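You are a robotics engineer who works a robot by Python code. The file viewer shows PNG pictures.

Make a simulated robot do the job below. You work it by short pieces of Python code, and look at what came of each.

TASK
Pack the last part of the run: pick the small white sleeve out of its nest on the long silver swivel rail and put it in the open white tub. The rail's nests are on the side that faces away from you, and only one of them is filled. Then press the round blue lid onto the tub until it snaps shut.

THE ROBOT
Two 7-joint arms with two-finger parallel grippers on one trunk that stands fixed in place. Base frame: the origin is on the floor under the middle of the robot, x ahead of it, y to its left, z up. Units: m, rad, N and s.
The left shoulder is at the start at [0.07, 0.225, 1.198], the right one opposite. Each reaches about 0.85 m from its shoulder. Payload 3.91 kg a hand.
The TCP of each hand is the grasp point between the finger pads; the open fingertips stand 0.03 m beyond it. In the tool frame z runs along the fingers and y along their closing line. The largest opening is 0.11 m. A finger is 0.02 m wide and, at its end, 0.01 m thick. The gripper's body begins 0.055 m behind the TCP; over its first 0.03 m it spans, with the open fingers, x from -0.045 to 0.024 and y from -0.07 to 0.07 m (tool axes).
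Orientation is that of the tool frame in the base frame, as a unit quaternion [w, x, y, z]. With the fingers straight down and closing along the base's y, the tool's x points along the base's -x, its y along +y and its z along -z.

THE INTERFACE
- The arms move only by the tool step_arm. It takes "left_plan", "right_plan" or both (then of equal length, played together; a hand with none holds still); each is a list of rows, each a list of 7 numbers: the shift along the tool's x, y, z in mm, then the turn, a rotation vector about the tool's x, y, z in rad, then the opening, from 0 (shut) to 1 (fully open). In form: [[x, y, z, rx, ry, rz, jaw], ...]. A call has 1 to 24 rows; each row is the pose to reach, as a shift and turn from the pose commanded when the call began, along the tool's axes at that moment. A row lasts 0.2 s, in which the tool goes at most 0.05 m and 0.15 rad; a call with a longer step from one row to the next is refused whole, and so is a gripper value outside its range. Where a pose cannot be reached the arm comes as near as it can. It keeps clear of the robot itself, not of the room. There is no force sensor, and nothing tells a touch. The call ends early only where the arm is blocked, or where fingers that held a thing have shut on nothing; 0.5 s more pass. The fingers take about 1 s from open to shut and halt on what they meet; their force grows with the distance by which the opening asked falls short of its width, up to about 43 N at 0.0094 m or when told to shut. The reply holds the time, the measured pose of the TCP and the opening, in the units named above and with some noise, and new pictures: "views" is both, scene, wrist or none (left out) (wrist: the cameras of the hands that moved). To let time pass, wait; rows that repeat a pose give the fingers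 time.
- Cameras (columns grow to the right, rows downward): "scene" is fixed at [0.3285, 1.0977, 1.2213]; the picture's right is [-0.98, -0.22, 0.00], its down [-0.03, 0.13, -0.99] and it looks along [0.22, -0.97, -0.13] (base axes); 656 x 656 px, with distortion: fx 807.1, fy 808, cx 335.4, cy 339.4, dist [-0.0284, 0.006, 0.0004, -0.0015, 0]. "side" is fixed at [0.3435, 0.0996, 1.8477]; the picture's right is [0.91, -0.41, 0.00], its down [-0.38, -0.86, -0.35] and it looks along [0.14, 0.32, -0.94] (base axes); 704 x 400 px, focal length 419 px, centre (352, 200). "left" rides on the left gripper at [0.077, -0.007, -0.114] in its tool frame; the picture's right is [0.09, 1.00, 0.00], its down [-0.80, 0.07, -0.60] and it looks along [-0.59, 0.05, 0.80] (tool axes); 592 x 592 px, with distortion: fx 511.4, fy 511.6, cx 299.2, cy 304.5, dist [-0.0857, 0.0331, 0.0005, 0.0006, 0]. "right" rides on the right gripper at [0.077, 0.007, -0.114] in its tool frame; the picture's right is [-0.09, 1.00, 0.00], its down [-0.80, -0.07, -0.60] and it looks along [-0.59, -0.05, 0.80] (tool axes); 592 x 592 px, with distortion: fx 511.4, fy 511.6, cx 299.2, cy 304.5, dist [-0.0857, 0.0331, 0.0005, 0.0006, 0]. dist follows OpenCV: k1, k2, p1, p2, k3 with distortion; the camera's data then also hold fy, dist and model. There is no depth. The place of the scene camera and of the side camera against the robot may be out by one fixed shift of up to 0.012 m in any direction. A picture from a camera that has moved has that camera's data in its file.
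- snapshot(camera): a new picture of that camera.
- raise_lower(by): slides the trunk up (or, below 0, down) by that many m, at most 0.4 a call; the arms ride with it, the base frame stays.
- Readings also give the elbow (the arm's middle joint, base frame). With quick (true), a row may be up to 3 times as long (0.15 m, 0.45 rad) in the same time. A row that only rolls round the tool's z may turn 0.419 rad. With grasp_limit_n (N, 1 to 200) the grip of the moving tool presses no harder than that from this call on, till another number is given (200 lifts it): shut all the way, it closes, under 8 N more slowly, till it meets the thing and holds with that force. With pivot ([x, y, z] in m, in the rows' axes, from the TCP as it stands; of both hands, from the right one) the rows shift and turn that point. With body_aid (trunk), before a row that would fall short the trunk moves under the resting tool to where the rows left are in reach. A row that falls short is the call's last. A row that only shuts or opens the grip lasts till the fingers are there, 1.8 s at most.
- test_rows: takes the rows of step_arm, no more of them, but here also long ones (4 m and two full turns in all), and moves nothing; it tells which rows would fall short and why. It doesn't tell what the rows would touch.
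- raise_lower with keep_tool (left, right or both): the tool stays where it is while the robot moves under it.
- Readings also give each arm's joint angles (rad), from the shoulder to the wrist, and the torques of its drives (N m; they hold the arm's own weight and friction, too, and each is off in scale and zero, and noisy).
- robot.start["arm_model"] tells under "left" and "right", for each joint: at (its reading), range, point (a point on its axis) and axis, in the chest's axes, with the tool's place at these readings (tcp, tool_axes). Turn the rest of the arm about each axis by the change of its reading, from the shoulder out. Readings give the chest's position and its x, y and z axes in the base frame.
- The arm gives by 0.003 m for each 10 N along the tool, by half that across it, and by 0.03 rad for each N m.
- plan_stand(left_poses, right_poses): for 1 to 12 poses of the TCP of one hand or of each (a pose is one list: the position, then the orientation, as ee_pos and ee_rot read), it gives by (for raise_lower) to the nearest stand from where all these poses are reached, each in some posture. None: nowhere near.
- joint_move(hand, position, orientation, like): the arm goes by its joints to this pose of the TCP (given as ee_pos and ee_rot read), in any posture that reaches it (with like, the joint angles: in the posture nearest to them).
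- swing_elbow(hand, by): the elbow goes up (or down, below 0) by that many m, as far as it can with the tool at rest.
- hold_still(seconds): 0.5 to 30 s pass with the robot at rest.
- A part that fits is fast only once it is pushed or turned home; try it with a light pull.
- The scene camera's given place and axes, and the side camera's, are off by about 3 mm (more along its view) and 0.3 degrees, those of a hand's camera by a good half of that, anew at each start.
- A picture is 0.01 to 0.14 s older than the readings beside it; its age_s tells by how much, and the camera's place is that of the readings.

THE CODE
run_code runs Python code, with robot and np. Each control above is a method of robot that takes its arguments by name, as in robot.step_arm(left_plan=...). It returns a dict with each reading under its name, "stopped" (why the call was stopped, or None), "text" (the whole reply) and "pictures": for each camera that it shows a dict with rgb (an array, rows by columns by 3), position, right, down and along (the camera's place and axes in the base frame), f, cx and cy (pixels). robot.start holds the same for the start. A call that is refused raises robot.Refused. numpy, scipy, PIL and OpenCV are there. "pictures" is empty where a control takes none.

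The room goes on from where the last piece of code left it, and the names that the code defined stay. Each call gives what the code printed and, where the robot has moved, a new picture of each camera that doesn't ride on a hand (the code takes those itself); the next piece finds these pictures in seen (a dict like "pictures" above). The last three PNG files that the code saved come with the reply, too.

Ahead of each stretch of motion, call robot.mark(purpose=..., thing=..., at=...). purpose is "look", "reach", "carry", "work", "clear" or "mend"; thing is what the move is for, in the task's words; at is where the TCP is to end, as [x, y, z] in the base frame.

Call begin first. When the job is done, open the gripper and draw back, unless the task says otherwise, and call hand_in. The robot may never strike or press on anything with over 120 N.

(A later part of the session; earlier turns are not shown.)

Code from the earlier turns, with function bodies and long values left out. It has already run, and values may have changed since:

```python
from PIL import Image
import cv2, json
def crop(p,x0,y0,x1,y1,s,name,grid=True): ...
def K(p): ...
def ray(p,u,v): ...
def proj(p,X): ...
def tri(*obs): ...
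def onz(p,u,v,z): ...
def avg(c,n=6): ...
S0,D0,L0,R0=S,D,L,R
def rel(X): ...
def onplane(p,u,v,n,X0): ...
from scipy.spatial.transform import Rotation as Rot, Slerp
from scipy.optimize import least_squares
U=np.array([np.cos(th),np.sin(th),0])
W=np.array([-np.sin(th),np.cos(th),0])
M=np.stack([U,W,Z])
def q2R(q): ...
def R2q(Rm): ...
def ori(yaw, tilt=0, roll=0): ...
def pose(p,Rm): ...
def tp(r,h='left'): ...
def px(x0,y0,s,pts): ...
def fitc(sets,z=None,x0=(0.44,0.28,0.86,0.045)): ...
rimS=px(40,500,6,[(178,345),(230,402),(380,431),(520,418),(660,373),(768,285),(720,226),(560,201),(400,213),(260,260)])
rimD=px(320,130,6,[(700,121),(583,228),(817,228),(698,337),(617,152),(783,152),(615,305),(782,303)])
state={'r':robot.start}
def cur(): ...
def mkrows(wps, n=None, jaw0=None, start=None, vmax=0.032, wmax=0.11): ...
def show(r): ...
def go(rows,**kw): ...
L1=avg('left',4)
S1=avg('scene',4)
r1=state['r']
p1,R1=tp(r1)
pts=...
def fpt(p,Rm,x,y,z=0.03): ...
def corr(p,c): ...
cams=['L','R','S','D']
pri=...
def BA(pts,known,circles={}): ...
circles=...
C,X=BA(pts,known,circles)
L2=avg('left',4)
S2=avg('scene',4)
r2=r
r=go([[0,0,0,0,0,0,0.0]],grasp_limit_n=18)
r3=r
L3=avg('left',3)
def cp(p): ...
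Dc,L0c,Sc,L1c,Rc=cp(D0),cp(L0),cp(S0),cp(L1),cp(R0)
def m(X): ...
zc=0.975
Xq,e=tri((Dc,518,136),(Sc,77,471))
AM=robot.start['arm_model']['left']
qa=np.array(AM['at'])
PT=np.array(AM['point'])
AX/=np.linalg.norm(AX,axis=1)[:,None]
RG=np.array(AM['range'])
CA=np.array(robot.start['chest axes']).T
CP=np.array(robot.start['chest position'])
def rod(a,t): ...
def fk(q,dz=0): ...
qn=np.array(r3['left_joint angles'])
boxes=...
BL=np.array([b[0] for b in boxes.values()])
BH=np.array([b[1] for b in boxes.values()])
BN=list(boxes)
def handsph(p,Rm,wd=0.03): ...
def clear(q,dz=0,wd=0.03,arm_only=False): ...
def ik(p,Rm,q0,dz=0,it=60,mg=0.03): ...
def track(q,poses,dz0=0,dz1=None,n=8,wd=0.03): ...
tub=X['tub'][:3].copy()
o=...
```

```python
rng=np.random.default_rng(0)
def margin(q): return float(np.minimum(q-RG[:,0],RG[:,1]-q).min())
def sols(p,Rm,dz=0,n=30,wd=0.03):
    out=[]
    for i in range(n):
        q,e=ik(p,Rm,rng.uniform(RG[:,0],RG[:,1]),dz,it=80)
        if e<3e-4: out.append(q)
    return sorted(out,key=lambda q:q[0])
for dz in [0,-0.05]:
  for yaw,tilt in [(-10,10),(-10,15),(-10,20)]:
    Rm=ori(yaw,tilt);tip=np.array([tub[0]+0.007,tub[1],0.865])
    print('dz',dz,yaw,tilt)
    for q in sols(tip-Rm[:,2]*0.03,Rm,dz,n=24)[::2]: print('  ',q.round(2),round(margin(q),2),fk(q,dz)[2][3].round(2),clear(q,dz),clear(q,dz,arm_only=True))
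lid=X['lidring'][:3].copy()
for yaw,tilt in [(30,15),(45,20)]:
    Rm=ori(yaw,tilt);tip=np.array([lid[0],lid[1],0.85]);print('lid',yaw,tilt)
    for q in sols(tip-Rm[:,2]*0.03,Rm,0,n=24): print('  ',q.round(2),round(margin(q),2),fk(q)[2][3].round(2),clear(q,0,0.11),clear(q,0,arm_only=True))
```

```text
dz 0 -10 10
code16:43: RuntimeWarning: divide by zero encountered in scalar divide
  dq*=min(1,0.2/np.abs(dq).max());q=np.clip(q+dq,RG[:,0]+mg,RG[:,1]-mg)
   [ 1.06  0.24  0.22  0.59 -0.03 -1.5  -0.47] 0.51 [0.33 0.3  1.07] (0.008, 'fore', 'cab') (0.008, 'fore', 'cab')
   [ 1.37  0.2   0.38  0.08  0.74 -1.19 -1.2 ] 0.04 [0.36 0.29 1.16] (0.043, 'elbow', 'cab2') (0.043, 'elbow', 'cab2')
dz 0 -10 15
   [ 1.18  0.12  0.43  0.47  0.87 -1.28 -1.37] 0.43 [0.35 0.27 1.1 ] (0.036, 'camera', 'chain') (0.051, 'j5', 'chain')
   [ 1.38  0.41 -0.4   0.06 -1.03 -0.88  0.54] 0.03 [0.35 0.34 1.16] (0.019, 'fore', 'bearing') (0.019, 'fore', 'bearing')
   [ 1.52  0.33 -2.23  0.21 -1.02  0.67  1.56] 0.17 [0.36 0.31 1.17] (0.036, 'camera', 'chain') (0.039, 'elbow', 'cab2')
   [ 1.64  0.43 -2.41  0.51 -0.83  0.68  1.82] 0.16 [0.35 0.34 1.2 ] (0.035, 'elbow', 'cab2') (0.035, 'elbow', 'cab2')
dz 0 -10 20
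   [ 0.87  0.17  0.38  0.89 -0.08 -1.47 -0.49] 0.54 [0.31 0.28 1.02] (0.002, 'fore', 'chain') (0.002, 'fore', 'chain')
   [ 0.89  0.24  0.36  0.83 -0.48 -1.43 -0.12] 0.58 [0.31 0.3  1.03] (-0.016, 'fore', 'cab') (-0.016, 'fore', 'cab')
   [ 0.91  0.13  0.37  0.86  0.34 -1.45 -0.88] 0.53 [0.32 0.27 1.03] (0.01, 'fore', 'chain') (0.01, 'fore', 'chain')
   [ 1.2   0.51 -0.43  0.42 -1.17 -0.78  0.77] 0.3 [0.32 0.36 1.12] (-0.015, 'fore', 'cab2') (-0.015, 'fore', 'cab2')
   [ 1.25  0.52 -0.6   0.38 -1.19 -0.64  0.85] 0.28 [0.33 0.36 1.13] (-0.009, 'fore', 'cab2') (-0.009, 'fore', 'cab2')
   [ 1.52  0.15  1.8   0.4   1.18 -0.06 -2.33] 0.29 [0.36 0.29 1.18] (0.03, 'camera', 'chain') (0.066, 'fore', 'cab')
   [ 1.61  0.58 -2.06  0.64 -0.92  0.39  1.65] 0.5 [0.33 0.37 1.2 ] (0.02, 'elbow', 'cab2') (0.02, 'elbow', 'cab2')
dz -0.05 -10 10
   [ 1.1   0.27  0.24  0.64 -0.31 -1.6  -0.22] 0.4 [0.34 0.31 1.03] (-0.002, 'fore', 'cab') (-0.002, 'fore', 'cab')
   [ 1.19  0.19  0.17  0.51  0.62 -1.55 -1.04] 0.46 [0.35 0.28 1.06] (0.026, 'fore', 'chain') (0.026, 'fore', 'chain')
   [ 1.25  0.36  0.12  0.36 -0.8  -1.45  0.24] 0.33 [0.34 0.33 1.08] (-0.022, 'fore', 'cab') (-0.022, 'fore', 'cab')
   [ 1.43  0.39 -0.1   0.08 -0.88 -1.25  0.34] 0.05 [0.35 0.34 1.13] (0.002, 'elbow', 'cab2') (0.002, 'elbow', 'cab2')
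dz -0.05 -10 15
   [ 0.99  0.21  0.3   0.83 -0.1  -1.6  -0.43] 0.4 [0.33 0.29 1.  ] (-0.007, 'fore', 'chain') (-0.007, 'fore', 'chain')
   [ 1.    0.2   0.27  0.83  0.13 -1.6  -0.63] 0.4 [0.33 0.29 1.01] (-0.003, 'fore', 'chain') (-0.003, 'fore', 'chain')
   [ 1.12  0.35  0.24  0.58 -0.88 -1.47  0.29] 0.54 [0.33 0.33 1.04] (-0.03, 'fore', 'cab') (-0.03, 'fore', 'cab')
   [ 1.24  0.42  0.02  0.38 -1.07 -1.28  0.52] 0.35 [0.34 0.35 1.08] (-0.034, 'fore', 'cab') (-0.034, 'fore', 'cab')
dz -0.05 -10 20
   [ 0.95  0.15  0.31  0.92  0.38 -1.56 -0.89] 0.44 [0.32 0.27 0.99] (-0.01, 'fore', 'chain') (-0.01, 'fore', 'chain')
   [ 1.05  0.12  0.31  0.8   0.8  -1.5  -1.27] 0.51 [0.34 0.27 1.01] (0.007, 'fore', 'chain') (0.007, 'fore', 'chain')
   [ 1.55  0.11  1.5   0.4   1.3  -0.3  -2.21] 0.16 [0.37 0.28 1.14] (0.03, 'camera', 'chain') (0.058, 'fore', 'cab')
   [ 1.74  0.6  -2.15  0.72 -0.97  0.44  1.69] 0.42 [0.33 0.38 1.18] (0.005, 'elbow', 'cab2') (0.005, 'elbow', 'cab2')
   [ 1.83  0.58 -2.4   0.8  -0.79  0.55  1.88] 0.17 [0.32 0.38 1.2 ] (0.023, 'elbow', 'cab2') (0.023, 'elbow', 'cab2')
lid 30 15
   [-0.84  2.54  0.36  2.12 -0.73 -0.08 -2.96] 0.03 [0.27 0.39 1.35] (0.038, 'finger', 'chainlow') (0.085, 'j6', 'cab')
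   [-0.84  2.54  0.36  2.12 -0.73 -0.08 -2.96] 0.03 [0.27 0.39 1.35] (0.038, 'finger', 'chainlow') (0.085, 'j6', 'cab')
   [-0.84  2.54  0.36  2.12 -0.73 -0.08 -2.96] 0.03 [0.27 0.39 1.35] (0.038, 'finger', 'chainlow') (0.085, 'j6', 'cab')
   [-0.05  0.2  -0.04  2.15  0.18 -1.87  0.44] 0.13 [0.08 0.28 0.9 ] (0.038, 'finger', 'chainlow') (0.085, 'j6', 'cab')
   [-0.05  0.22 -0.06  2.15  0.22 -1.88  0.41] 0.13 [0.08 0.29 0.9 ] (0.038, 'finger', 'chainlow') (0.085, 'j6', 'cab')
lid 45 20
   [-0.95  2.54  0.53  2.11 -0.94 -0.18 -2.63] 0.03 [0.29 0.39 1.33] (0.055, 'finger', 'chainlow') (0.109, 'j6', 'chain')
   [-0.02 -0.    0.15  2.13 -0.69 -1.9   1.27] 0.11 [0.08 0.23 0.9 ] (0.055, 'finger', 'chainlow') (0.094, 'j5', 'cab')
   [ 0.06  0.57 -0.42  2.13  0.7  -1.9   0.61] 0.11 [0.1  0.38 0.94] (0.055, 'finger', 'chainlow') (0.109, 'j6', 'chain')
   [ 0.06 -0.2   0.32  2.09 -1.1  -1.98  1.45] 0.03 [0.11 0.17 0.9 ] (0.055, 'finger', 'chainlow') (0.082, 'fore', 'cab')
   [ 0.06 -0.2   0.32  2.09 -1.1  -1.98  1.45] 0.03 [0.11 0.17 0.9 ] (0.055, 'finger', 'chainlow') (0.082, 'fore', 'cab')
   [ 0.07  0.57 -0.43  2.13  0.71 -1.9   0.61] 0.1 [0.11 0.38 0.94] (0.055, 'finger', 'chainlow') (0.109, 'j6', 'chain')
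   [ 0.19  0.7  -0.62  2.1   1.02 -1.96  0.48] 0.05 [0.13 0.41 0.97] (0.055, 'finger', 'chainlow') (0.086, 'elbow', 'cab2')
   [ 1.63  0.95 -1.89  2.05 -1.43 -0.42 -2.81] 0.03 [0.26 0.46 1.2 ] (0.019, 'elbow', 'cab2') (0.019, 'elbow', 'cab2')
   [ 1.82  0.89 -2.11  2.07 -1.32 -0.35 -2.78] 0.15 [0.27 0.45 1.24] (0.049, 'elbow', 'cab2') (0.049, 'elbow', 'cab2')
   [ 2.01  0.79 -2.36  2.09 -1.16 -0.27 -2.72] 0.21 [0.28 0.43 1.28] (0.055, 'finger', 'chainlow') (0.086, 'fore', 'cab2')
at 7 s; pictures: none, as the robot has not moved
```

```python
import warnings; warnings.filterwarnings('ignore')
# refine the cable bundle and the valve box heights
for n,o in dict(tie=((L0c,244,166),(Dc,304,175)),valve_screw=((L0c,373,156),(Dc,288,152))).items():
    Xq,e=tri(*o);print(n,m(Xq),e)
for q in [(412,398),(440,391),(480,395),(545,410),(600,430)]: print('blue',m(onplane(Sc,*q,W,W*0.603)))
print('bearing top',m(onplane(Sc,316,394.5,U,U*0.003)),m(onplane(Sc,279,440,U,U*0.012)))
print(m(onz(Dc,346,137,1.06)),m(onz(Dc,340,148,1.08)))
off=np.array(r3['left_ee_pos'])-fk(qn)[0]; print('fk off',off)
for nm,tz,dx in [('sleeve',0.868,0.008),('lidpress',0.885,0.005)]:
 for dz in [-0.04,-0.06,-0.08]:
  for yaw in [-5,-12]:
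    for tilt in [22,26,30]:
        Rm=ori(yaw,tilt);tip=np.array([tub[0]+dx,tub[1],tz])-off
        o=track(qn,[(tip+[-0.03,0,0.2],Rm),(tip-Rm[:,2]*0.03,Rm)],0,dz,n=5)
        print(nm,dz,yaw,tilt,o[-1][0].round(2),round(o[-1][1],4),o[-1][2],clear(o[-1][0],dz,arm_only=True))
```

```text
tie [-0.035  0.592  1.057] [0.0045617118066445875, 0.004561711806644664]
valve_screw [-0.085  0.627  1.058] [0.004714907676992564, 0.004714907676992783]
blue [-0.015  0.603  1.078]
blue [-0.051  0.603  1.089]
blue [-0.097  0.603  1.094]
blue [-0.161  0.603  1.094]
blue [-0.208  0.603  1.09 ]
bearing top [0.003 0.686 1.087] [0.012 0.715 1.052]
[0.015 0.706 1.06 ] [0.017 0.668 1.08 ]
fk off [ 0.004   0.0027 -0.0017]
sleeve -0.04 -5 22 [-1.12  2.54  0.44  1.1  -0.5   0.48  2.24] 0.0151 (0.005, 'camera', 'chain') (0.05, 'fore', 'bearing')
sleeve -0.04 -5 26 [-1.12  2.54  0.41  1.12 -0.41  0.44  2.28] 0.0043 (0.007, 'camera', 'chain') (0.042, 'fore', 'bearing')
sleeve -0.04 -5 30 [-1.12  2.49  0.44  1.16 -0.38  0.35  2.26] 0.0001 (0.005, 'camera', 'chain') (0.03, 'fore', 'bearing')
sleeve -0.04 -12 22 [-1.12  2.54  0.41  1.08 -0.44  0.54  2.14] 0.0152 (0.018, 'camera', 'chain') (0.045, 'fore', 'bearing')
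sleeve -0.04 -12 26 [-1.12  2.54  0.37  1.1  -0.33  0.5   2.2 ] 0.0048 (0.02, 'camera', 'chain') (0.035, 'fore', 'bearing')
sleeve -0.04 -12 30 [-1.12  2.49  0.39  1.13 -0.29  0.43  2.19] 0.0001 (0.02, 'camera', 'chain') (0.023, 'fore', 'bearing')
sleeve -0.06 -5 22 [-1.12  2.54  0.5   1.06 -0.58  0.51  2.18] 0.009 (0.009, 'camera', 'chain') (0.044, 'fore', 'cab2')
sleeve -0.06 -5 26 [-1.12  2.51  0.5   1.09 -0.53  0.45  2.2 ] 0.0 (0.01, 'camera', 'chain') (0.038, 'fore', 'cab2')
sleeve -0.06 -5 30 [-1.08  2.48  0.45  1.18 -0.43  0.37  2.24] 0.0 (0.005, 'camera', 'chain') (0.027, 'fore', 'bearing')
sleeve -0.06 -12 22 [-1.12  2.54  0.47  1.04 -0.52  0.57  2.09] 0.009 (0.022, 'camera', 'chain') (0.042, 'fore', 'cab2')
sleeve -0.06 -12 26 [-1.12  2.51  0.46  1.06 -0.45  0.52  2.11] 0.0001 (0.024, 'camera', 'chain') (0.034, 'fore', 'bearing')
sleeve -0.06 -12 30 [-1.09  2.46  0.45  1.14 -0.38  0.44  2.12] 0.0 (0.02, 'fore', 'bearing') (0.02, 'fore', 'bearing')
sleeve -0.08 -5 22 [-1.12  2.54  0.57  1.01 -0.67  0.52  2.12] 0.0044 (0.012, 'camera', 'chain') (0.035, 'fore', 'cab2')
sleeve -0.08 -5 26 [-1.12  2.47  0.62  1.07 -0.66  0.43  2.1 ] 0.0 (0.01, 'camera', 'chain') (0.025, 'fore', 'cab2')
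sleeve -0.08 -5 30 [-1.04  2.47  0.47  1.18 -0.48  0.38  2.22] 0.0 (0.005, 'camera', 'chain') (0.024, 'fore', 'bearing')
sleeve -0.08 -12 22 [-1.12  2.54  0.53  0.99 -0.62  0.59  2.02] 0.0044 (0.025, 'camera', 'chain') (0.033, 'fore', 'cab2')
sleeve -0.08 -12 26 [-1.12  2.47  0.59  1.05 -0.6   0.51  2.  ] 0.0 (0.022, 'fore', 'cab2') (0.022, 'fore', 'cab2')
sleeve -0.08 -12 30 [-1.05  2.46  0.45  1.15 -0.42  0.46  2.12] 0.0 (0.017, 'fore', 'bearing') (0.017, 'fore', 'bearing')
lidpress -0.04 -5 22 [-1.12  2.54  0.49  1.06 -0.57  0.5   2.19] 0.0074 (0.009, 'camera', 'chain') (0.061, 'fore', 'cab2')
lidpress -0.04 -5 26 [-1.12  2.5   0.51  1.1  -0.53  0.43  2.19] 0.0 (0.008, 'camera', 'chain') (0.052, 'fore', 'bearing')
lidpress -0.04 -5 30 [-1.08  2.47  0.45  1.19 -0.42  0.35  2.24] 0.0 (0.003, 'camera', 'chain') (0.041, 'fore', 'bearing')
lidpress -0.04 -12 22 [-1.12  2.54  0.46  1.05 -0.51  0.56  2.1 ] 0.0074 (0.021, 'camera', 'chain') (0.057, 'fore', 'bearing')
lidpress -0.04 -12 26 [-1.12  2.5   0.47  1.08 -0.46  0.51  2.1 ] 0.0 (0.022, 'camera', 'chain') (0.046, 'fore', 'bearing')
lidpress -0.04 -12 30 [-1.09  2.45  0.45  1.16 -0.38  0.43  2.12] 0.0 (0.018, 'camera', 'chain') (0.034, 'fore', 'bearing')
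lidpress -0.06 -5 22 [-1.12  2.54  0.56  1.02 -0.67  0.52  2.13] 0.0026 (0.012, 'camera', 'chain') (0.051, 'fore', 'cab2')
lidpress -0.06 -5 26 [-1.12  2.46  0.62  1.09 -0.66  0.42  2.1 ] 0.0 (0.008, 'camera', 'chain') (0.041, 'fore', 'cab2')
lidpress -0.06 -5 30 [-1.03  2.47  0.44  1.2  -0.45  0.38  2.24] 0.0 (0.003, 'camera', 'chain') (0.038, 'fore', 'bearing')
lidpress -0.06 -12 22 [-1.12  2.54  0.53  1.   -0.61  0.59  2.03] 0.0025 (0.024, 'camera', 'chain') (0.049, 'fore', 'cab2')
lidpress -0.06 -12 26 [-1.12  2.46  0.6   1.06 -0.61  0.49  1.99] 0.0 (0.022, 'camera', 'chain') (0.038, 'fore', 'cab2')
lidpress -0.06 -12 30 [-1.04  2.45  0.44  1.17 -0.41  0.45  2.12] 0.0 (0.018, 'camera', 'chain') (0.031, 'fore', 'bearing')
lidpress -0.08 -5 22 [-1.12  2.53  0.64  0.98 -0.77  0.53  2.05] 0.0 (0.013, 'camera', 'chain') (0.037, 'elbow', 'cab2')
lidpress -0.08 -5 26 [-1.12  2.44  0.73  1.07 -0.77  0.4   2.02] 0.0 (0.008, 'camera', 'chain') (0.028, 'fore', 'cab2')
lidpress -0.08 -5 30 [-1.01  2.45  0.5   1.2  -0.53  0.38  2.19] 0.0 (0.003, 'camera', 'chain') (0.032, 'fore', 'cab2')
lidpress -0.08 -12 22 [-1.12  2.53  0.6   0.96 -0.72  0.6   1.95] 0.0 (0.026, 'camera', 'chain') (0.037, 'elbow', 'cab2')
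lidpress -0.08 -12 26 [-1.12  2.44  0.7   1.04 -0.73  0.48  1.91] 0.0 (0.022, 'camera', 'chain') (0.026, 'fore', 'cab2')
lidpress -0.08 -12 30 [-1.01  2.45  0.46  1.17 -0.46  0.47  2.09] 0.0 (0.018, 'camera', 'chain') (0.027, 'fore', 'cab2')
at 7 s; pictures: none, as the robot has not moved
```

```python
boxes['cab2']=([-0.42,0.57,0.9],[-0.02,0.67,1.10]); boxes['cab']=([-0.1,0.575,0.95],[0.022,0.625,1.075])
BL=np.array([b[0] for b in boxes.values()]);BH=np.array([b[1] for b in boxes.values()])
def simrows(rows,dz=0,wd=0.03,q=None,verbose=True):
    q=np.array(state['r']['left_joint angles']) if q is None else q
    p0,Ra,_,_=fk(q,dz)
    for row in rows:
        p=p0+Ra@np.array(row[:3])/1000;Rm=Ra@Rot.from_rotvec(row[3:6]).as_matrix()
        q,e=ik(p,Rm,q,dz)
        if verbose: print((p+Rm[:,2]*0.03+off).round(3),q.round(2),round(e,4),clear(q,dz,wd),clear(q,dz,arm_only=True))
    return q
def T(tip,Rm): return np.array(tip)-Rm[:,2]*0.03
Rt=ori(-12,26)
p,Ra=cur()
hover=np.array([tub[0]-0.012,tub[1]+0.003,1.01])
wps=[(p+[0,0,0.025]+W*0.001,Ra,0),(p+[0,0,0.055]+W*0.006+U*0.008,Ra,0),(T([0.565,0.505,1.12],ori(24,10)),ori(24,10),0),(T([0.66,0.43,1.07],ori(-4,23)),ori(-4,23),0),(T(hover,Rt),Rt,0)]
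rows=mkrows(wps); print(np.array(rows).round(2))
simrows(rows); print(robot.test_rows(left_plan=rows)['text'])
```

```text
[[  -0.05   -0.     -5.04    0.      0.      0.      0.  ]
 [  -0.49   -0.01  -17.13    0.      0.      0.      0.  ]
 [  -2.3    -1.5   -38.02    0.      0.      0.      0.  ]
 [  -6.58  -10.19  -55.45    0.     -0.      0.      0.  ]
 [  -9.92  -24.34  -57.15    0.     -0.02    0.05    0.  ]
 [ -12.9   -43.06  -58.24    0.01   -0.07    0.15    0.  ]
 [ -15.58  -63.86  -58.82    0.02   -0.12    0.26    0.  ]
 [ -18.01  -84.24  -59.      0.03   -0.17    0.37    0.  ]
 [ -20.14 -104.15  -56.94    0.05   -0.21    0.46    0.  ]
 [ -21.97 -125.29  -50.7     0.07   -0.25    0.55    0.  ]
 [ -23.66 -146.82  -41.17    0.1    -0.3     0.64    0.  ]
 [ -25.39 -167.84  -29.24    0.13   -0.33    0.73    0.  ]
 [ -27.34 -187.51  -15.8     0.16   -0.36    0.81    0.  ]
 [ -29.69 -205.03   -1.01    0.18   -0.39    0.87    0.  ]
 [ -32.35 -219.69   19.04    0.2    -0.4     0.93    0.  ]
 [ -34.52 -229.71   36.89    0.21   -0.41    0.96    0.  ]
 [ -35.94 -235.73   48.77    0.22   -0.42    0.98    0.  ]
 [ -36.53 -238.14   53.7     0.23   -0.42    0.99    0.  ]]
[0.487 0.55  1.066] [-0.54  2.41  0.08  1.2  -1.24  0.87  2.43] 0.0001 (-0.002, 'finger', 'rail') (0.067, 'j6', 'beam')
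[0.487 0.55  1.078] [-0.54  2.43  0.07  1.17 -1.26  0.9   2.4 ] 0.0 (-0.002, 'finger', 'rail') (0.069, 'j6', 'beam')
[0.489 0.55  1.099] [-0.55  2.48  0.04  1.12 -1.29  0.97  2.36] 0.0 (0.0, 'finger', 'rail') (0.076, 'j6', 'beam')
[0.498 0.547 1.116] [-0.6   2.54  0.04  1.03 -1.34  1.04  2.29] 0.0 (0.018, 'finger', 'rail') (0.09, 'j6', 'beam')
[0.511 0.54  1.118] [-0.61  2.54  0.1   1.01 -1.35  1.    2.27] 0.0 (0.019, 'finger', 'rail') (0.102, 'j6', 'beam')
[0.528 0.53  1.119] [-0.6   2.53  0.14  1.05 -1.3   0.94  2.26] 0.0 (0.02, 'finger', 'rail') (0.118, 'j6', 'beam')
[0.546 0.518 1.12 ] [-0.58  2.52  0.19  1.1  -1.24  0.88  2.24] 0.0 (0.025, 'finger', 'rail') (0.132, 'elbow', 'top')
[0.564 0.506 1.12 ] [-0.58  2.52  0.22  1.13 -1.18  0.83  2.22] 0.0 (0.037, 'finger', 'bearing') (0.13, 'elbow', 'top')
[0.581 0.493 1.118] [-0.58  2.52  0.26  1.16 -1.12  0.79  2.21] 0.0 (0.042, 'finger', 'bearing') (0.131, 'elbow', 'top')
[0.599 0.48  1.113] [-0.59  2.51  0.29  1.19 -1.06  0.74  2.19] 0.0 (0.055, 'finger', 'bearing') (0.133, 'elbow', 'top')
[0.617 0.465 1.104] [-0.61  2.49  0.33  1.22 -0.98  0.7   2.17] 0.0 (0.073, 'finger', 'bearing') (0.138, 'elbow', 'top')
[0.634 0.451 1.092] [-0.64  2.47  0.35  1.23 -0.91  0.66  2.14] 0.0 (0.089, 'body', 'bearing') (0.144, 'elbow', 'top')
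[0.651 0.438 1.079] [-0.68  2.47  0.38  1.24 -0.83  0.63  2.12] 0.0 (0.087, 'camera', 'bearing') (0.151, 'elbow', 'top')
[0.666 0.426 1.065] [-0.73  2.47  0.4   1.23 -0.77  0.61  2.09] 0.0 (0.075, 'camera', 'bearing') (0.148, 'j6', 'bearing')
[0.679 0.417 1.045] [-0.79  2.46  0.42  1.21 -0.7   0.59  2.07] 0.0 (0.062, 'camera', 'bearing') (0.133, 'j6', 'bearing')
[0.688 0.411 1.027] [-0.85  2.46  0.44  1.2  -0.65  0.57  2.06] 0.0 (0.053, 'camera', 'bearing') (0.121, 'j6', 'bearing')
[0.693 0.408 1.015] [-0.88  2.47  0.44  1.18 -0.62  0.57  2.06] 0.0 (0.05, 'camera', 'bearing') (0.113, 'j6', 'bearing')
[0.695 0.406 1.011] [-0.9   2.47  0.45  1.18 -0.61  0.56  2.06] 0.0 (0.049, 'camera', 'bearing') (0.111, 'j6', 'bearing')
every row is in reach
at 7 s; pictures: scene, side
```

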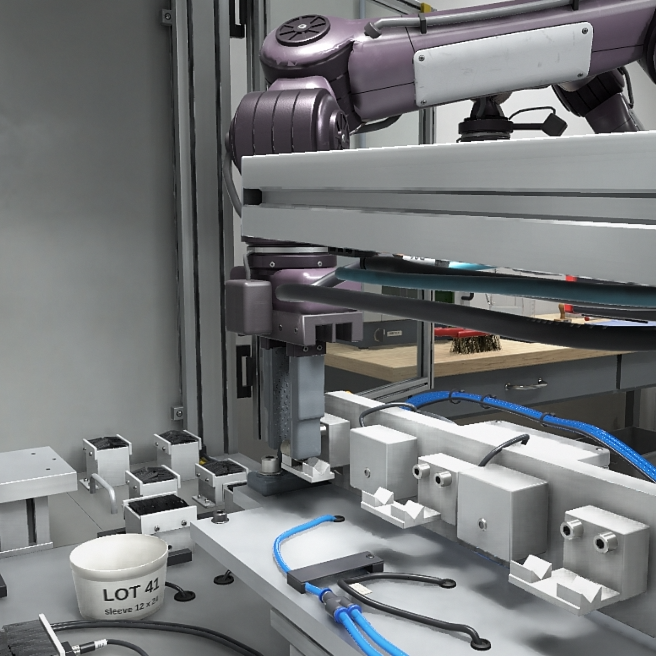

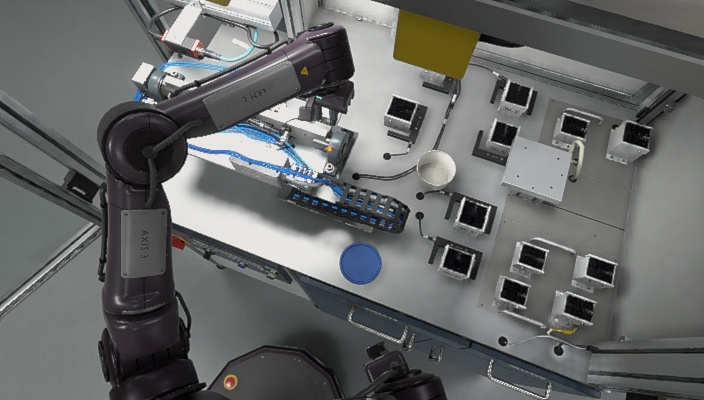

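```python
robot.mark(purpose='carry',thing='small white sleeve',at=T([tub[0]+0.008,tub[1],0.868],Rt).tolist())
r=go(rows); r4=r
L4=avg('left',4);L4['cam']='L';S4=avg('scene',4);S4['cam']='S'
Image.fromarray(L4['rgb']).resize((1184,1184),Image.BICUBIC).save('a.png')
crop(S4,60,360,260,620,4,'b.png')
```

```text
t 11.0 stopped None pos [0.6803 0.4097 1.0357] z-axis [ 0.4316 -0.0876 -0.8978] y-axis [0.2037 0.979  0.0024] w 0.0235
 q [-0.922, 2.433, 0.532, 1.173, -0.686, 0.525, 1.995] tau [17.37, 5.62, 6.66, -5.6, 0.71, -0.05, 0.03] elbow [0.265, 0.4137, 1.3252] chest [0.0044, 0.003, 1.1963]
at 11 s; pictures: scene, side, a.png, b.png
```

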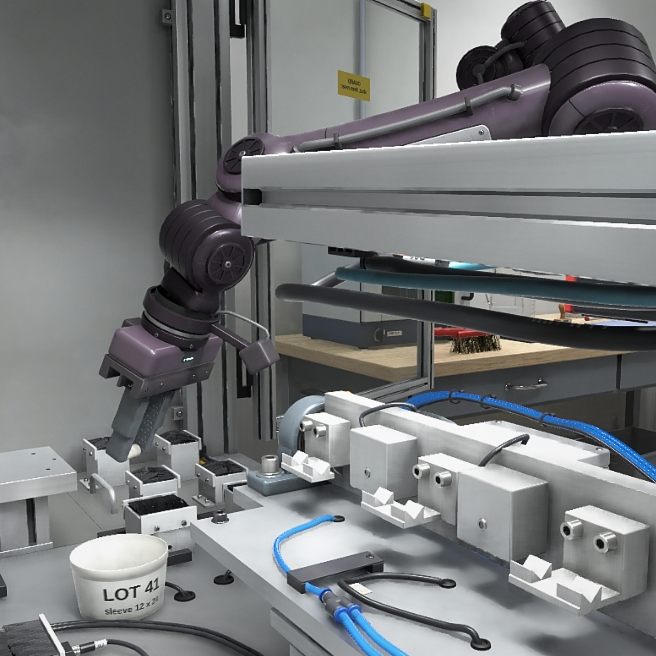

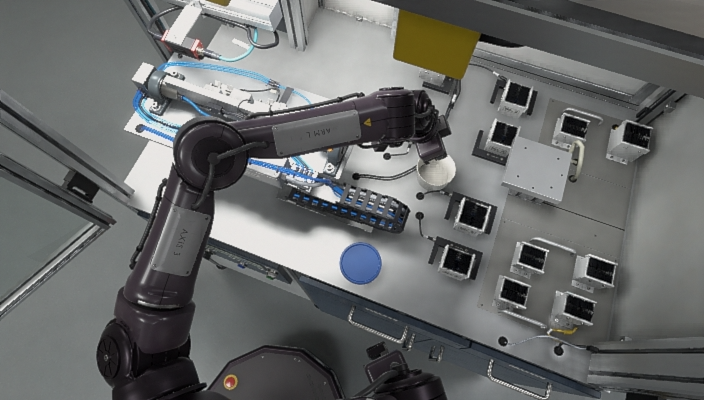

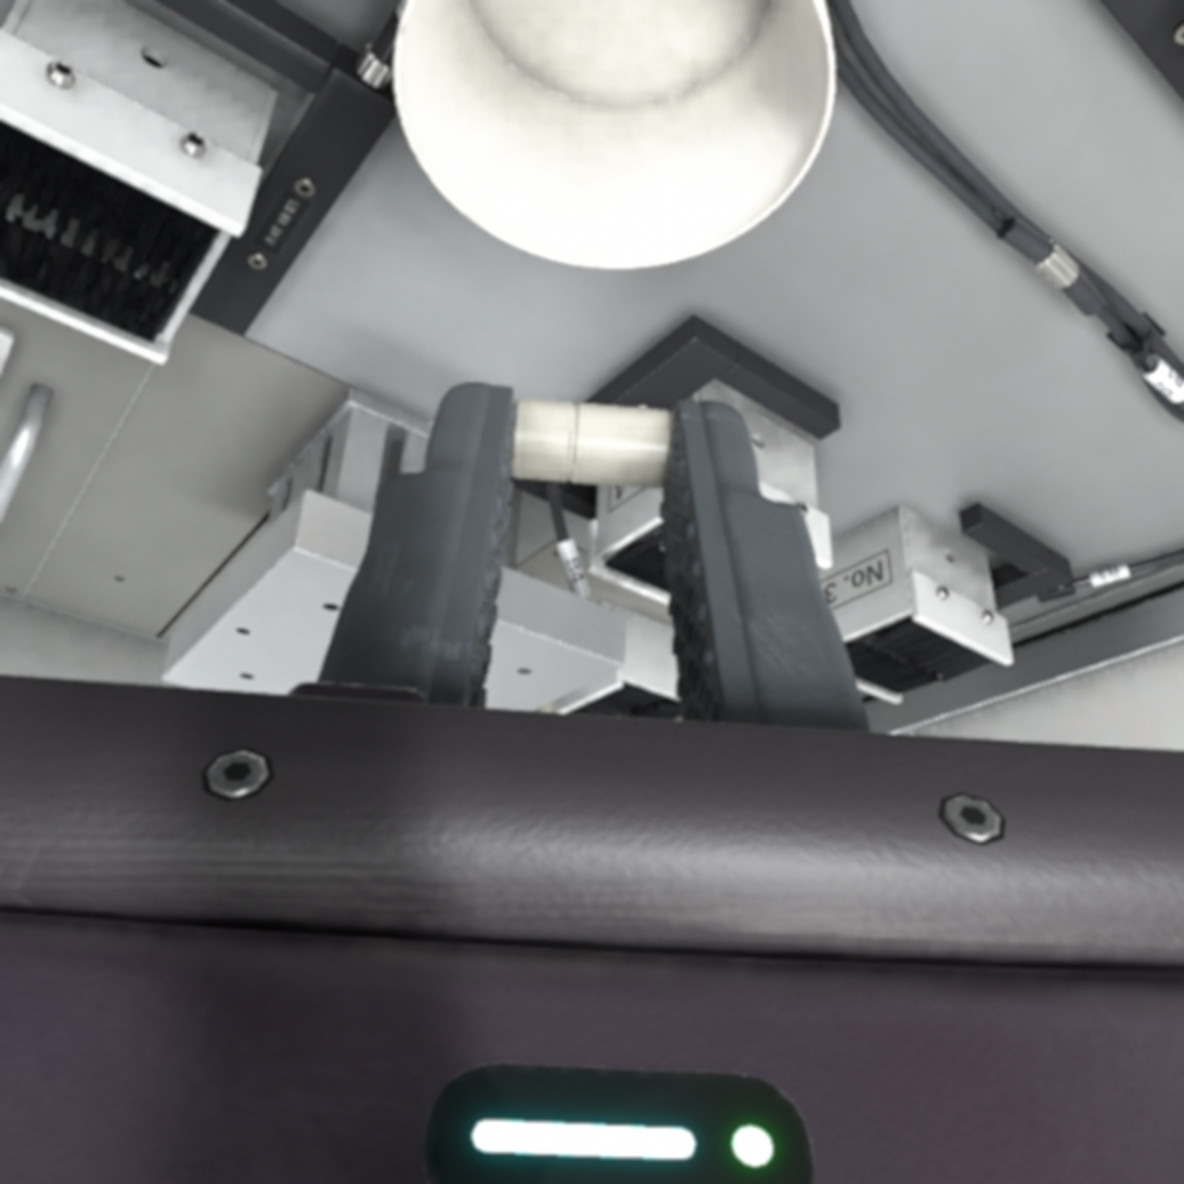

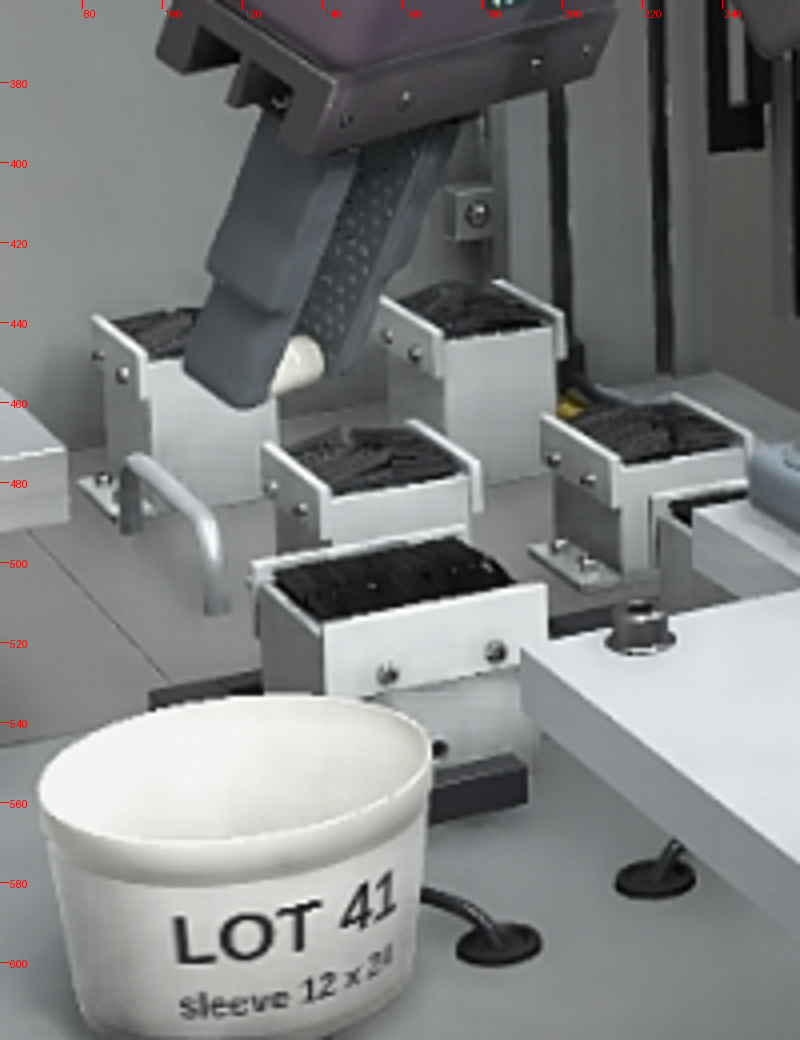

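```python
print(clear(np.array(r4['left_joint angles']),-0.06),clear(np.array(r4['left_joint angles']),-0.06,arm_only=True))
r=robot.raise_lower(by=-0.06);state['r']=r;show(r);r5=r
L5=avg('left',4);L5['cam']='L';S5=avg('scene',4);S5['cam']='S'
crop(L5,0,0,592,370,3,'a.png')
crop(S5,60,430,260,630,5,'b.png')
```

```text
(0.039, 'camera', 'plate') (0.071, 'j6', 'bearing')
t 12.3 stopped None pos [0.6806 0.4085 0.9769] z-axis [ 0.4316 -0.0876 -0.8978] y-axis [0.2037 0.979  0.0024] w 0.0235
 q [-0.923, 2.433, 0.536, 1.171, -0.689, 0.525, 1.993] tau [17.17, 5.72, 6.82, -5.72, 0.84, -0.25, 0.08] elbow [0.2672, 0.4116, 1.2649] chest [0.005, 0.0019, 1.1374]
at 12 s; pictures: scene, side, a.png, b.png
```

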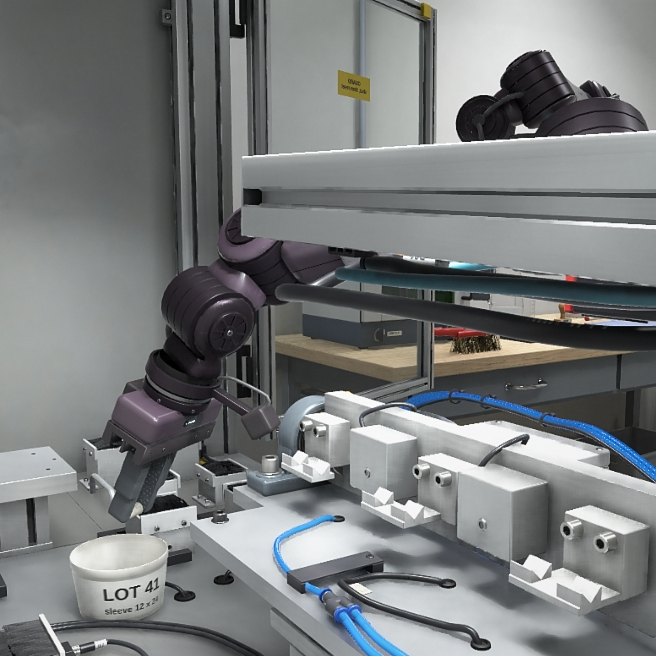

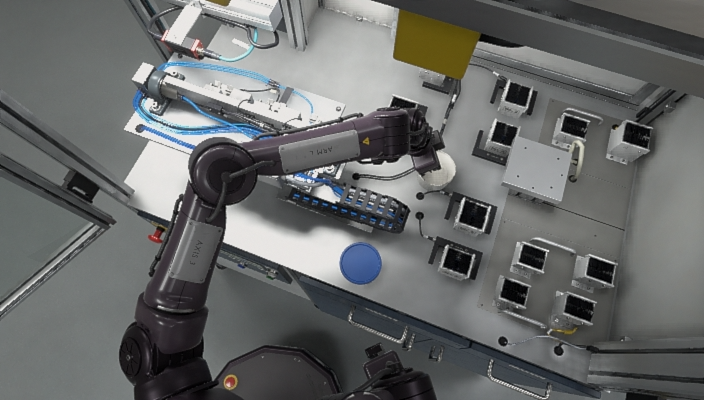

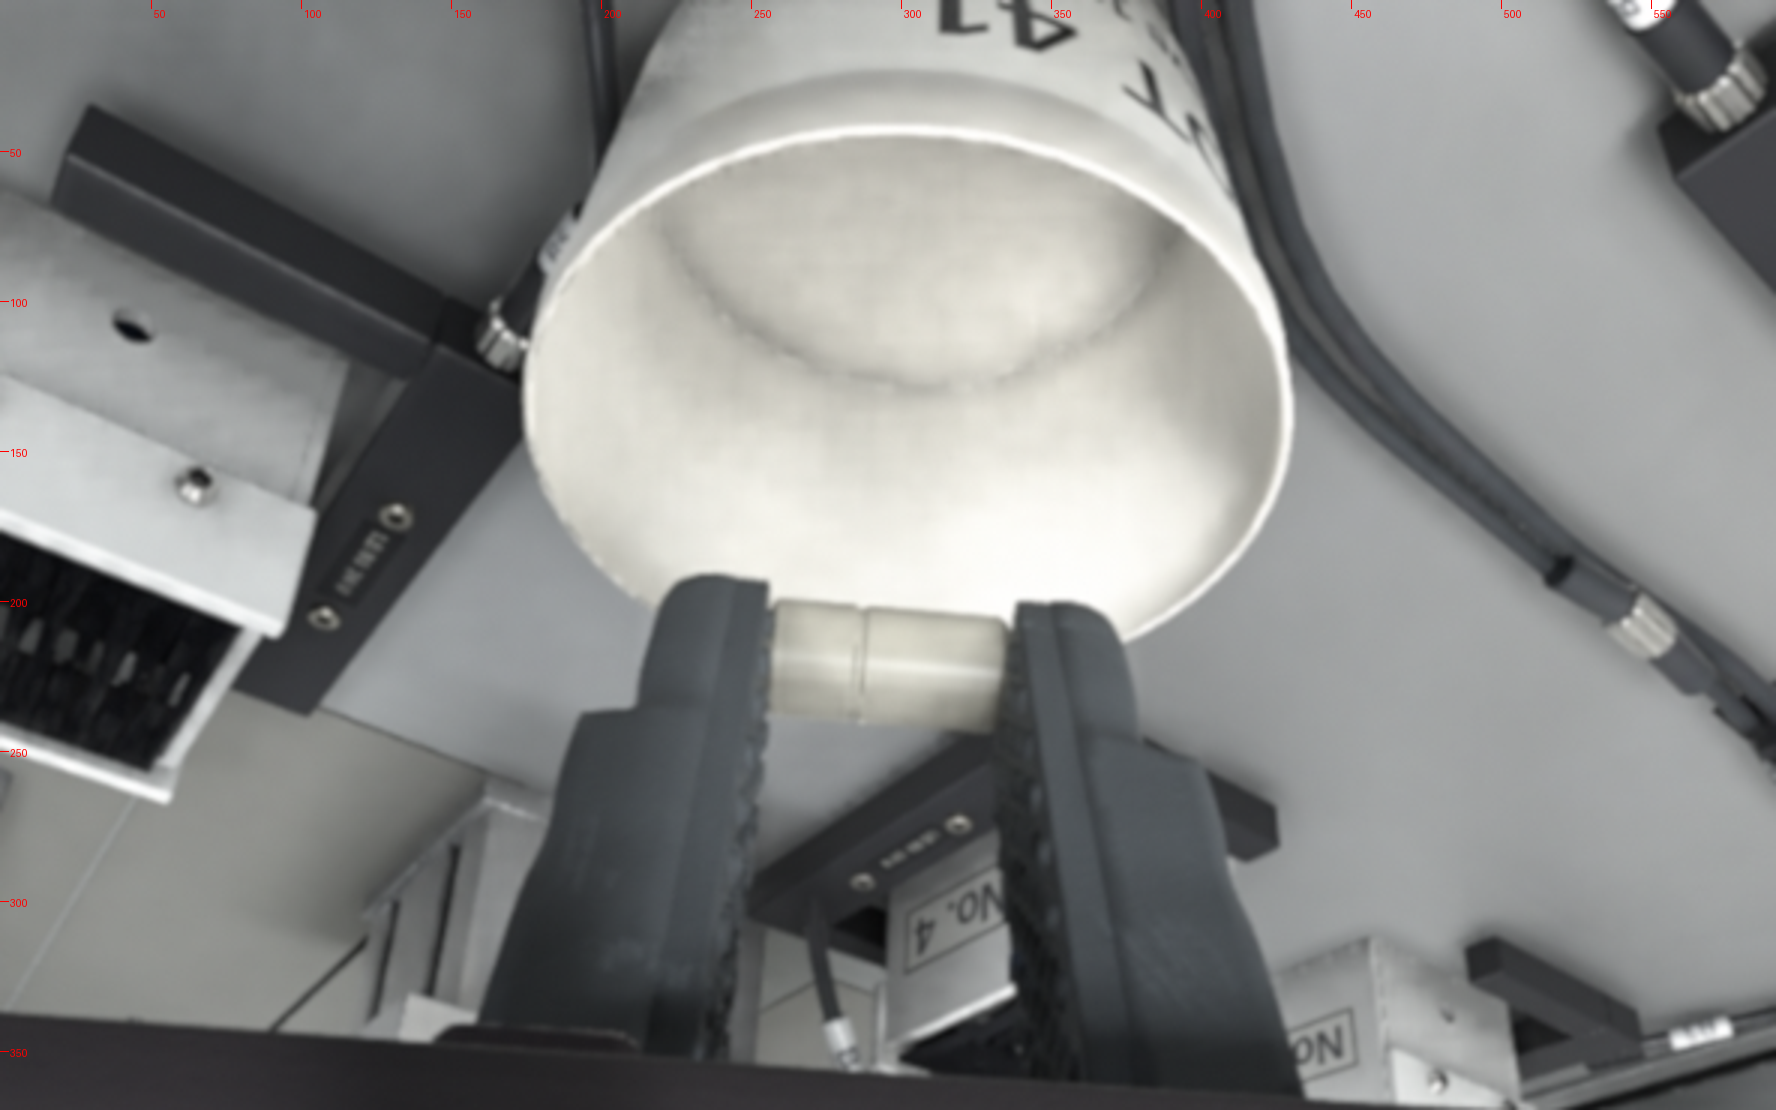

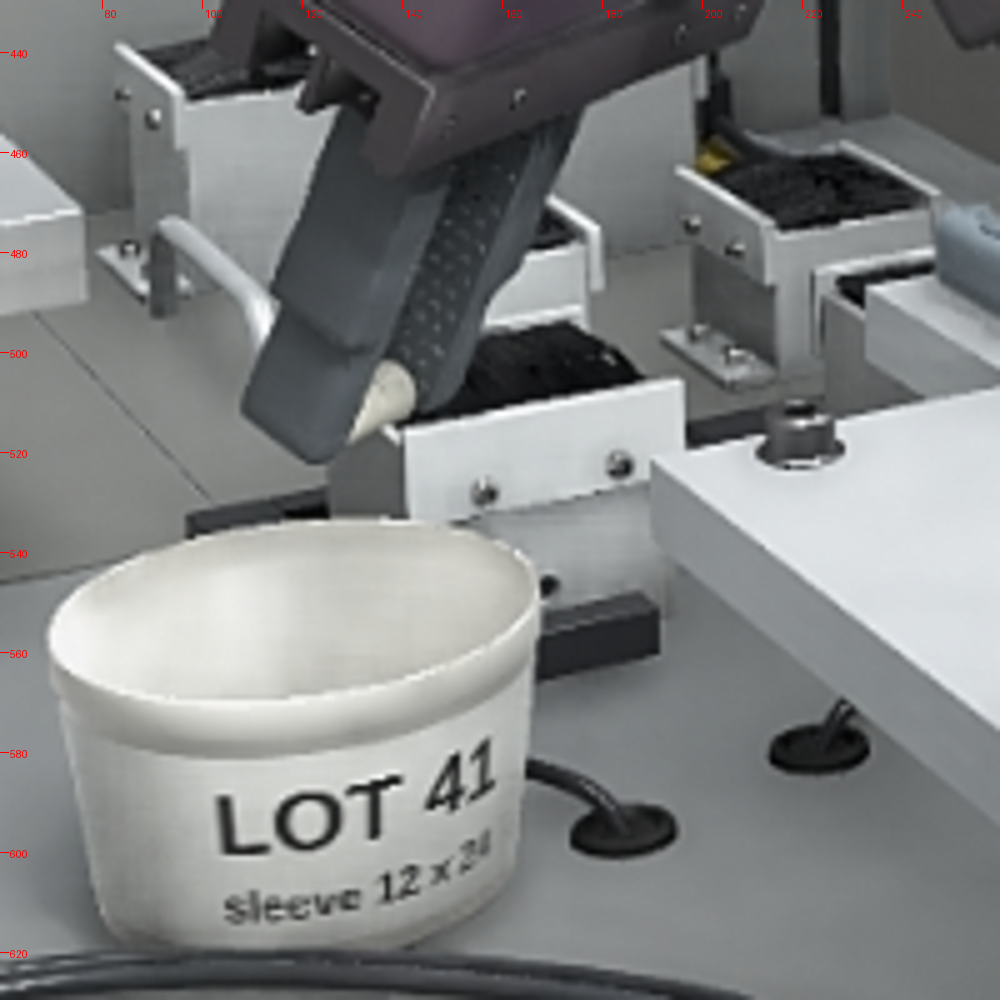

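```python
print(L5['position']-L4['position'])
offs=[];Bs=[]
for rr,pp in [(robot.start,L0),(r1,L1),(r2,L2),(r3,L3),(r4,L4),(r5,L5)]:
    p,Rm=tp(rr);offs.append(Rm.T@(pp['position']-p));Bs.append(Rm.T@np.stack([pp['right'],pp['down'],pp['along']],1))
print(np.array(offs)*1000);Bn=Rot.from_matrix(np.array(Bs)).mean().as_matrix();print(Bn,np.std(Bs,0).max())
camoff=np.array([0.077,-0.0068,-0.114])
def tcpc(pp):
    Rm=Rot.from_matrix(np.stack([pp['right'],pp['down'],pp['along']],1)@Bn.T).as_matrix();return pp['position']-Rm@camoff,Rm
rimL5=px(0,0,3,[(523,400),(535,325),(570,262),(640,200),(750,149),(900,123),(1050,146),(1170,203),(1255,290),(1294,410),(1275,510),(1215,587),(1140,634),(545,490),(590,560),(640,598)])
rimL4=px(0,0,2,[(394,70),(410,145),(460,210),(540,256),(620,269),(700,254),(780,205),(825,135),(836,70)])
botL5=px(0,0,3,[(665,235),(720,315),(810,365),(930,388),(1050,360),(1130,305),(1175,245)])
botL4=px(0,0,2,[(475,10),(510,60),(560,92),(625,105),(700,85),(750,40)])
pts['bs1']=[(S0,156.3,528),(L4,96.3,71.8),(L5,65,161.5)];pts['bs2']=[(S0,183.5,522.3),(L4,30,36.5)]
pts['h1']=[(L4,152.3,93.3),(L5,131.7,172)];pts['h2']=[(L4,128.3,130),(L5,107.5,205.5)];pts['h3']=[(L4,76,28),(L5,43.7,108.7)]
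pts['stand']=[(S0,76,471),(L4,147,273),(D0,501,181)]
pts['blkfar'].append((L2,218.5,180.5));pts['blknear'].append((L2,358,192.7));pts['rail'].append((L2,209,125.5))
p1c,R1c=tcpc(L1)
known=[(fpt(p1c,R1c,0.01,-0.0206),[(S1,296.5,380.2),(L1,225.7,190.7)]),(fpt(p1c,R1c,-0.01,-0.0206),[(S1,273.3,382.7)]),
 (fpt(p1c,R1c,-0.01,0.0206),[(S1,302.8,392.5),(L1,357.5,259)]),(fpt(p1c,R1c,0.01,0.0206),[(L1,367.8,202.8)])]
p0c,R0c=tcpc(L0)
known+=[(fpt(p0c,R0c,0.01,-0.055),[(L0,110,183)]),(fpt(p0c,R0c,0.01,0.055),[(L0,479,210)]),(fpt(p0c,R0c,-0.01,0.055),[(L0,463,264)]),(fpt(p0c,R0c,-0.01,-0.055),[(L0,118,236)])]
circles['tub']=([0.703,0.407,0.914,0.0476],[(S0,rimS),(D0,rimD),(L4,rimL4),(L5,rimL5)])
circles['bot']=([0.703,0.407,0.85,0.04],[(L4,botL4),(L5,botL5)])
C,X=BA(pts,known,circles)
for n in ['tub','bot','lidring','grom','grom2','grom3','near','far']: print(n,X[n])
p,Rm=tcpc(L5);print('tip',p+Rm[:,2]*0.03)
```

```text
[ 0.0003 -0.0001 -0.0577]
[[  77.0143   -5.7792 -112.635 ]
 [  75.9886   -6.4132 -115.8   ]
 [  76.8383   -6.816  -113.7638]
 [  76.501    -6.1215 -113.6936]
 [  77.3857   -6.7817 -111.9396]
 [  77.1035   -5.7021 -113.0236]]
[[ 0.0881 -0.8011 -0.5921]
 [ 0.9961  0.0703  0.053 ]
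 [-0.0009 -0.5944  0.8042]] 0.0015699044806284249
rms 0.5941271329037425 max 3.2026894933765107
L [ 1.6  0.1  5.4 -5.  -3.1  1.6]
R [ 0.6  1.2  3.6 -1.4  0.5  0.8]
S [-1.5  4.1  8.2 -5.1 -3.   7.3]
D [ 1.7  2.   6.5 -1.9 -0.  -0.1]
tub [0.7052 0.406  0.909  0.0459]
bot [0.7037 0.4062 0.8586 0.0373]
lidring [0.4468 0.277  0.8581 0.044 ]
grom [0.6536 0.3718 0.8529]
grom2 [0.6278 0.3267 0.8524]
grom3 [0.6249 0.5054 0.8534]
near [0.4767 0.5568 1.0609]
far [0.4935 0.5406 1.0606]
tip [0.694  0.4066 0.949 ]
at 12 s; pictures: none, as the robot has not moved
```

```python
poses={}
def addpose(k,rr,pl):
    p,Rm=tp(rr);pc,Rc_=tcpc(pl);poses[k]=((p+pc)/2,Rot.from_matrix([Rm,Rc_]).mean().as_matrix());pl['k']=k
for k,(rr,pl) in enumerate([(robot.start,L0),(r1,L1),(r2,L2),(r3,L3),(r4,L4),(r5,L5)]): addpose(k,rr,pl)
# hand points: nominal tool coordinates, sigma, observations (pose, picture, u, v)
hp=dict(a=([0.01,-0.0206,0.03],0.0005,[(1,S1,296.5,380.2),(1,L1,225.7,190.7)]),b=([-0.01,-0.0206,0.03],0.0005,[(1,S1,273.3,382.7),(2,S2,267.5,447)]),
 c=([-0.01,0.0206,0.03],0.0005,[(1,S1,302.8,392.5),(1,L1,357.5,259)]),d=([0.01,0.0206,0.03],0.0005,[(1,L1,367.8,202.8)]),
 e=([0.01,-0.055,0.03],0.0005,[(0,L0,110,183)]),f=([0.01,0.055,0.03],0.0005,[(0,L0,479,210)]),g=([-0.01,0.055,0.03],0.0005,[(0,L0,463,264)]),h=([-0.01,-0.055,0.03],0.0005,[(0,L0,118,236)]),
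 s1=([0.024,0.025,-0.065],0.02,[(4,S4,160.8,383.6),(5,S5,163.3,449.2),(4,L4,486,408.5)]),s2=([0.024,-0.025,-0.065],0.02,[(4,S4,193.5,375),(5,S5,195.8,436.7),(4,L4,118.5,387)]))
def BA2(pts,hp,circles,free_circles=None):
    names=list(pts);cn=list(circles);hn=list(hp);pn=list(poses)
    x0=np.r_[np.zeros(24),np.concatenate([tri(*pts[n])[0] for n in names]),np.concatenate([circles[n][0] for n in cn]),np.concatenate([hp[n][0] for n in hn]),np.zeros(6*len(pn))]
    def unpack(x):
        C={c:x[6*i:6*i+6] for i,c in enumerate(cams)};k=24;X={};H={};Q={}
        for n in names: X[n]=x[k:k+3];k+=3
        for n in cn: X[n]=x[k:k+4];k+=4
        for n in hn: H[n]=x[k:k+3];k+=3
        for n in pn: Q[n]=x[k:k+6];k+=6
        return C,X,H,Q
    und={n:[np.c_[cv2.undistortPoints(np.array(qs,float)[:,None],K(p),np.array(p.get('dist',np.zeros(5)),float))[:,0],np.ones(len(qs))] for p,qs in circles[n][1]] for n in cn}
    def res(x):
        C,X,H,Q=unpack(x);out=[C[c]/pri[c] for c in cams]+[Q[k]/np.r_[[0.0007]*3,[0.0012]*3] for k in pn]
        PP={k:(poses[k][0]+Q[k][:3],Rot.from_rotvec(Q[k][3:]).as_matrix()@poses[k][1]) for k in pn};cache={}
        def cc(p):
            key=id(p) if p['cam']=='L' else p['cam']
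            if key not in cache:
                q=dict(p)
                if p['cam']=='L':
                    a,Rm=PP[p['k']];q['position']=a+Rm@camoff;q['right'],q['down'],q['along']=(Rm@Bn).T
                cache[key]=corr(q,C[p['cam']])
            return cache[key]
        for n in names:
            for p,u,v in pts[n]: out.append((proj(cc(p),X[n])[0]-[u,v])/0.7)
        for n in hn:
            out.append((H[n]-hp[n][0])/hp[n][1])
            for k,p,u,v in hp[n][2]: out.append((proj(cc(p),PP[k][0]+PP[k][1]@H[n])[0]-[u,v])/0.7)
        for n in cn:
            c=X[n]
            for (p,qs),uu in zip(circles[n][1],und[n]):
                pc=cc(p);rr=uu@np.stack([pc['right'],pc['down'],pc['along']]);t=(c[2]-pc['position'][2])/rr[:,2]
                d=(pc['position']+rr*t[:,None])[:,:2]-c[:2];dn=np.linalg.norm(d,axis=1);nn=np.c_[d/dn[:,None],np.zeros(len(d))];tt=np.c_[-nn[:,1],nn[:,0],nn[:,2]]
                nv=np.cross(rr,tt);nv/=np.linalg.norm(nv,axis=1)[:,None]
                out.append((dn-c[3])*np.abs((nv*nn).sum(1))/t*pc['f']/0.8)
        return np.concatenate(out)
    s=least_squares(res,x0,x_scale=0.002,loss='soft_l1',max_nfev=25)
    C,X,H,Q=unpack(s.x);print('rms',np.sqrt(np.mean(s.fun**2)),'max',np.abs(s.fun).max())
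    for c in cams: print(c,(C[c]*1000).round(1))
    PP={k:(poses[k][0]+Q[k][:3],Rot.from_rotvec(Q[k][3:]).as_matrix()@poses[k][1]) for k in pn}
    return C,X,H,PP
C,X,H,PP=BA2(pts,hp,circles)
for n in ['tub','bot','lidring','grom','grom2','grom3','near','far']: print(n,X[n])
print(H);p,Rm=PP[5];print('tip',p+Rm[:,2]*0.03,PP[5][0]-PP[4][0])
```

```text
rms 0.4997209102130262 max 2.786499028058706
L [ 1.   0.8  5.  -1.1 -0.   0.3]
R [-0.4  0.9  2.6 -1.1 -0.8  0.5]
S [-0.8  4.6  4.2 -4.9 -4.4  5.3]
D [ 2.2  2.8  3.4 -2.2  0.2 -0.4]
tub [0.707  0.4052 0.9067 0.047 ]
bot [0.7068 0.4052 0.8528 0.0387]
lidring [0.4461 0.276  0.8571 0.0442]
grom [0.6544 0.3712 0.8502]
grom2 [0.6289 0.3256 0.85  ]
grom3 [0.6259 0.5053 0.8502]
near [0.4769 0.5567 1.0599]
far [0.4937 0.5405 1.0595]
{'a': array([ 0.0096, -0.0214,  0.03  ]), 'b': array([-0.0101, -0.0207,  0.03  ]), 'c': array([-0.0102,  0.0209,  0.03  ]), 'd': array([0.0096, 0.0209, 0.0298]), 'e': array([ 0.0096, -0.0554,  0.0297]), 'f': array([0.0102, 0.0552, 0.03  ]), 'g': array([-0.0093,  0.0555,  0.0301]), 'h': array([-0.0086, -0.0553,  0.0302]), 's1': array([ 0.0234,  0.0247, -0.0634]), 's2': array([ 0.024 , -0.0246, -0.0641])}
tip [0.6933 0.4063 0.9493] [-0.0002 -0.     -0.0592]
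at 12 s; pictures: none, as the robot has not moved
```

```python
tub=X['tub'][:3].copy()
fw=np.array([np.cos(np.radians(-12)),np.sin(np.radians(-12)),0])
tipin=np.array([tub[0],tub[1],0.863])+fw*0.008
rows=mkrows([(T(tipin,Rt),Rt,0)],start=PP[5],n=8)
simrows(rows,-0.06); t=robot.test_rows(left_plan=rows)['text'];print(t)
if t=='every row is in reach':
    robot.mark(purpose='carry',thing='small white sleeve',at=T(tipin,Rt).tolist())
    r=go(rows);r6=r
    L6=avg('left',3);L6['cam']='L';S6=avg('scene',3);S6['cam']='S';addpose(6,r6,L6)
    print('tip',poses[6][0]+poses[6][1][:,2]*0.03,tipin)
    crop(L6,0,0,592,370,2,'a.png');crop(S6,40,430,260,640,4,'b.png')
```

```text
[0.696 0.406 0.946] [-0.93  2.43  0.54  1.17 -0.68  0.52  1.99] 0.0 (0.038, 'camera', 'plate') (0.07, 'j6', 'bearing')
[0.699 0.405 0.935] [-0.97  2.44  0.54  1.15 -0.66  0.51  2.  ] 0.0 (0.034, 'camera', 'chain') (0.067, 'j6', 'bearing')
[0.702 0.405 0.921] [-1.    2.44  0.55  1.14 -0.64  0.5   2.  ] 0.0 (0.026, 'camera', 'chain') (0.065, 'j6', 'bearing')
[0.706 0.405 0.908] [-1.04  2.45  0.55  1.12 -0.62  0.5   2.01] 0.0 (0.022, 'camera', 'chain') (0.057, 'fore', 'bearing')
[0.709 0.404 0.894] [-1.08  2.46  0.56  1.1  -0.59  0.49  2.01] 0.0 (0.02, 'camera', 'chain') (0.048, 'fore', 'bearing')
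[0.713 0.404 0.881] [-1.12  2.47  0.57  1.07 -0.57  0.49  2.02] 0.0 (0.022, 'camera', 'chain') (0.04, 'fore', 'bearing')
[0.716 0.403 0.869] [-1.12  2.51  0.47  1.06 -0.46  0.51  2.11] 0.0001 (0.024, 'camera', 'chain') (0.034, 'fore', 'bearing')
[0.717 0.403 0.865] [-1.12  2.53  0.42  1.06 -0.4   0.52  2.15] 0.0 (0.025, 'camera', 'chain') (0.032, 'fore', 'bearing')
every row is in reach
t 14.4 stopped None pos [0.7018 0.4066 0.89  ] z-axis [ 0.4326 -0.094  -0.8967] y-axis [0.2142 0.9768 0.001 ] w 0.0235
 q [-1.147, 2.499, 0.504, 1.051, -0.482, 0.506, 2.073] tau [19.24, 3.06, 5.79, -5.42, 0.62, -0.2, -0.01] elbow [0.3001, 0.3968, 1.2218] chest [0.0055, 0.0018, 1.1372]
tip [0.715  0.4037 0.8624] [0.7148 0.4036 0.863 ]
at 14 s; pictures: scene, side, a.png, b.png
```

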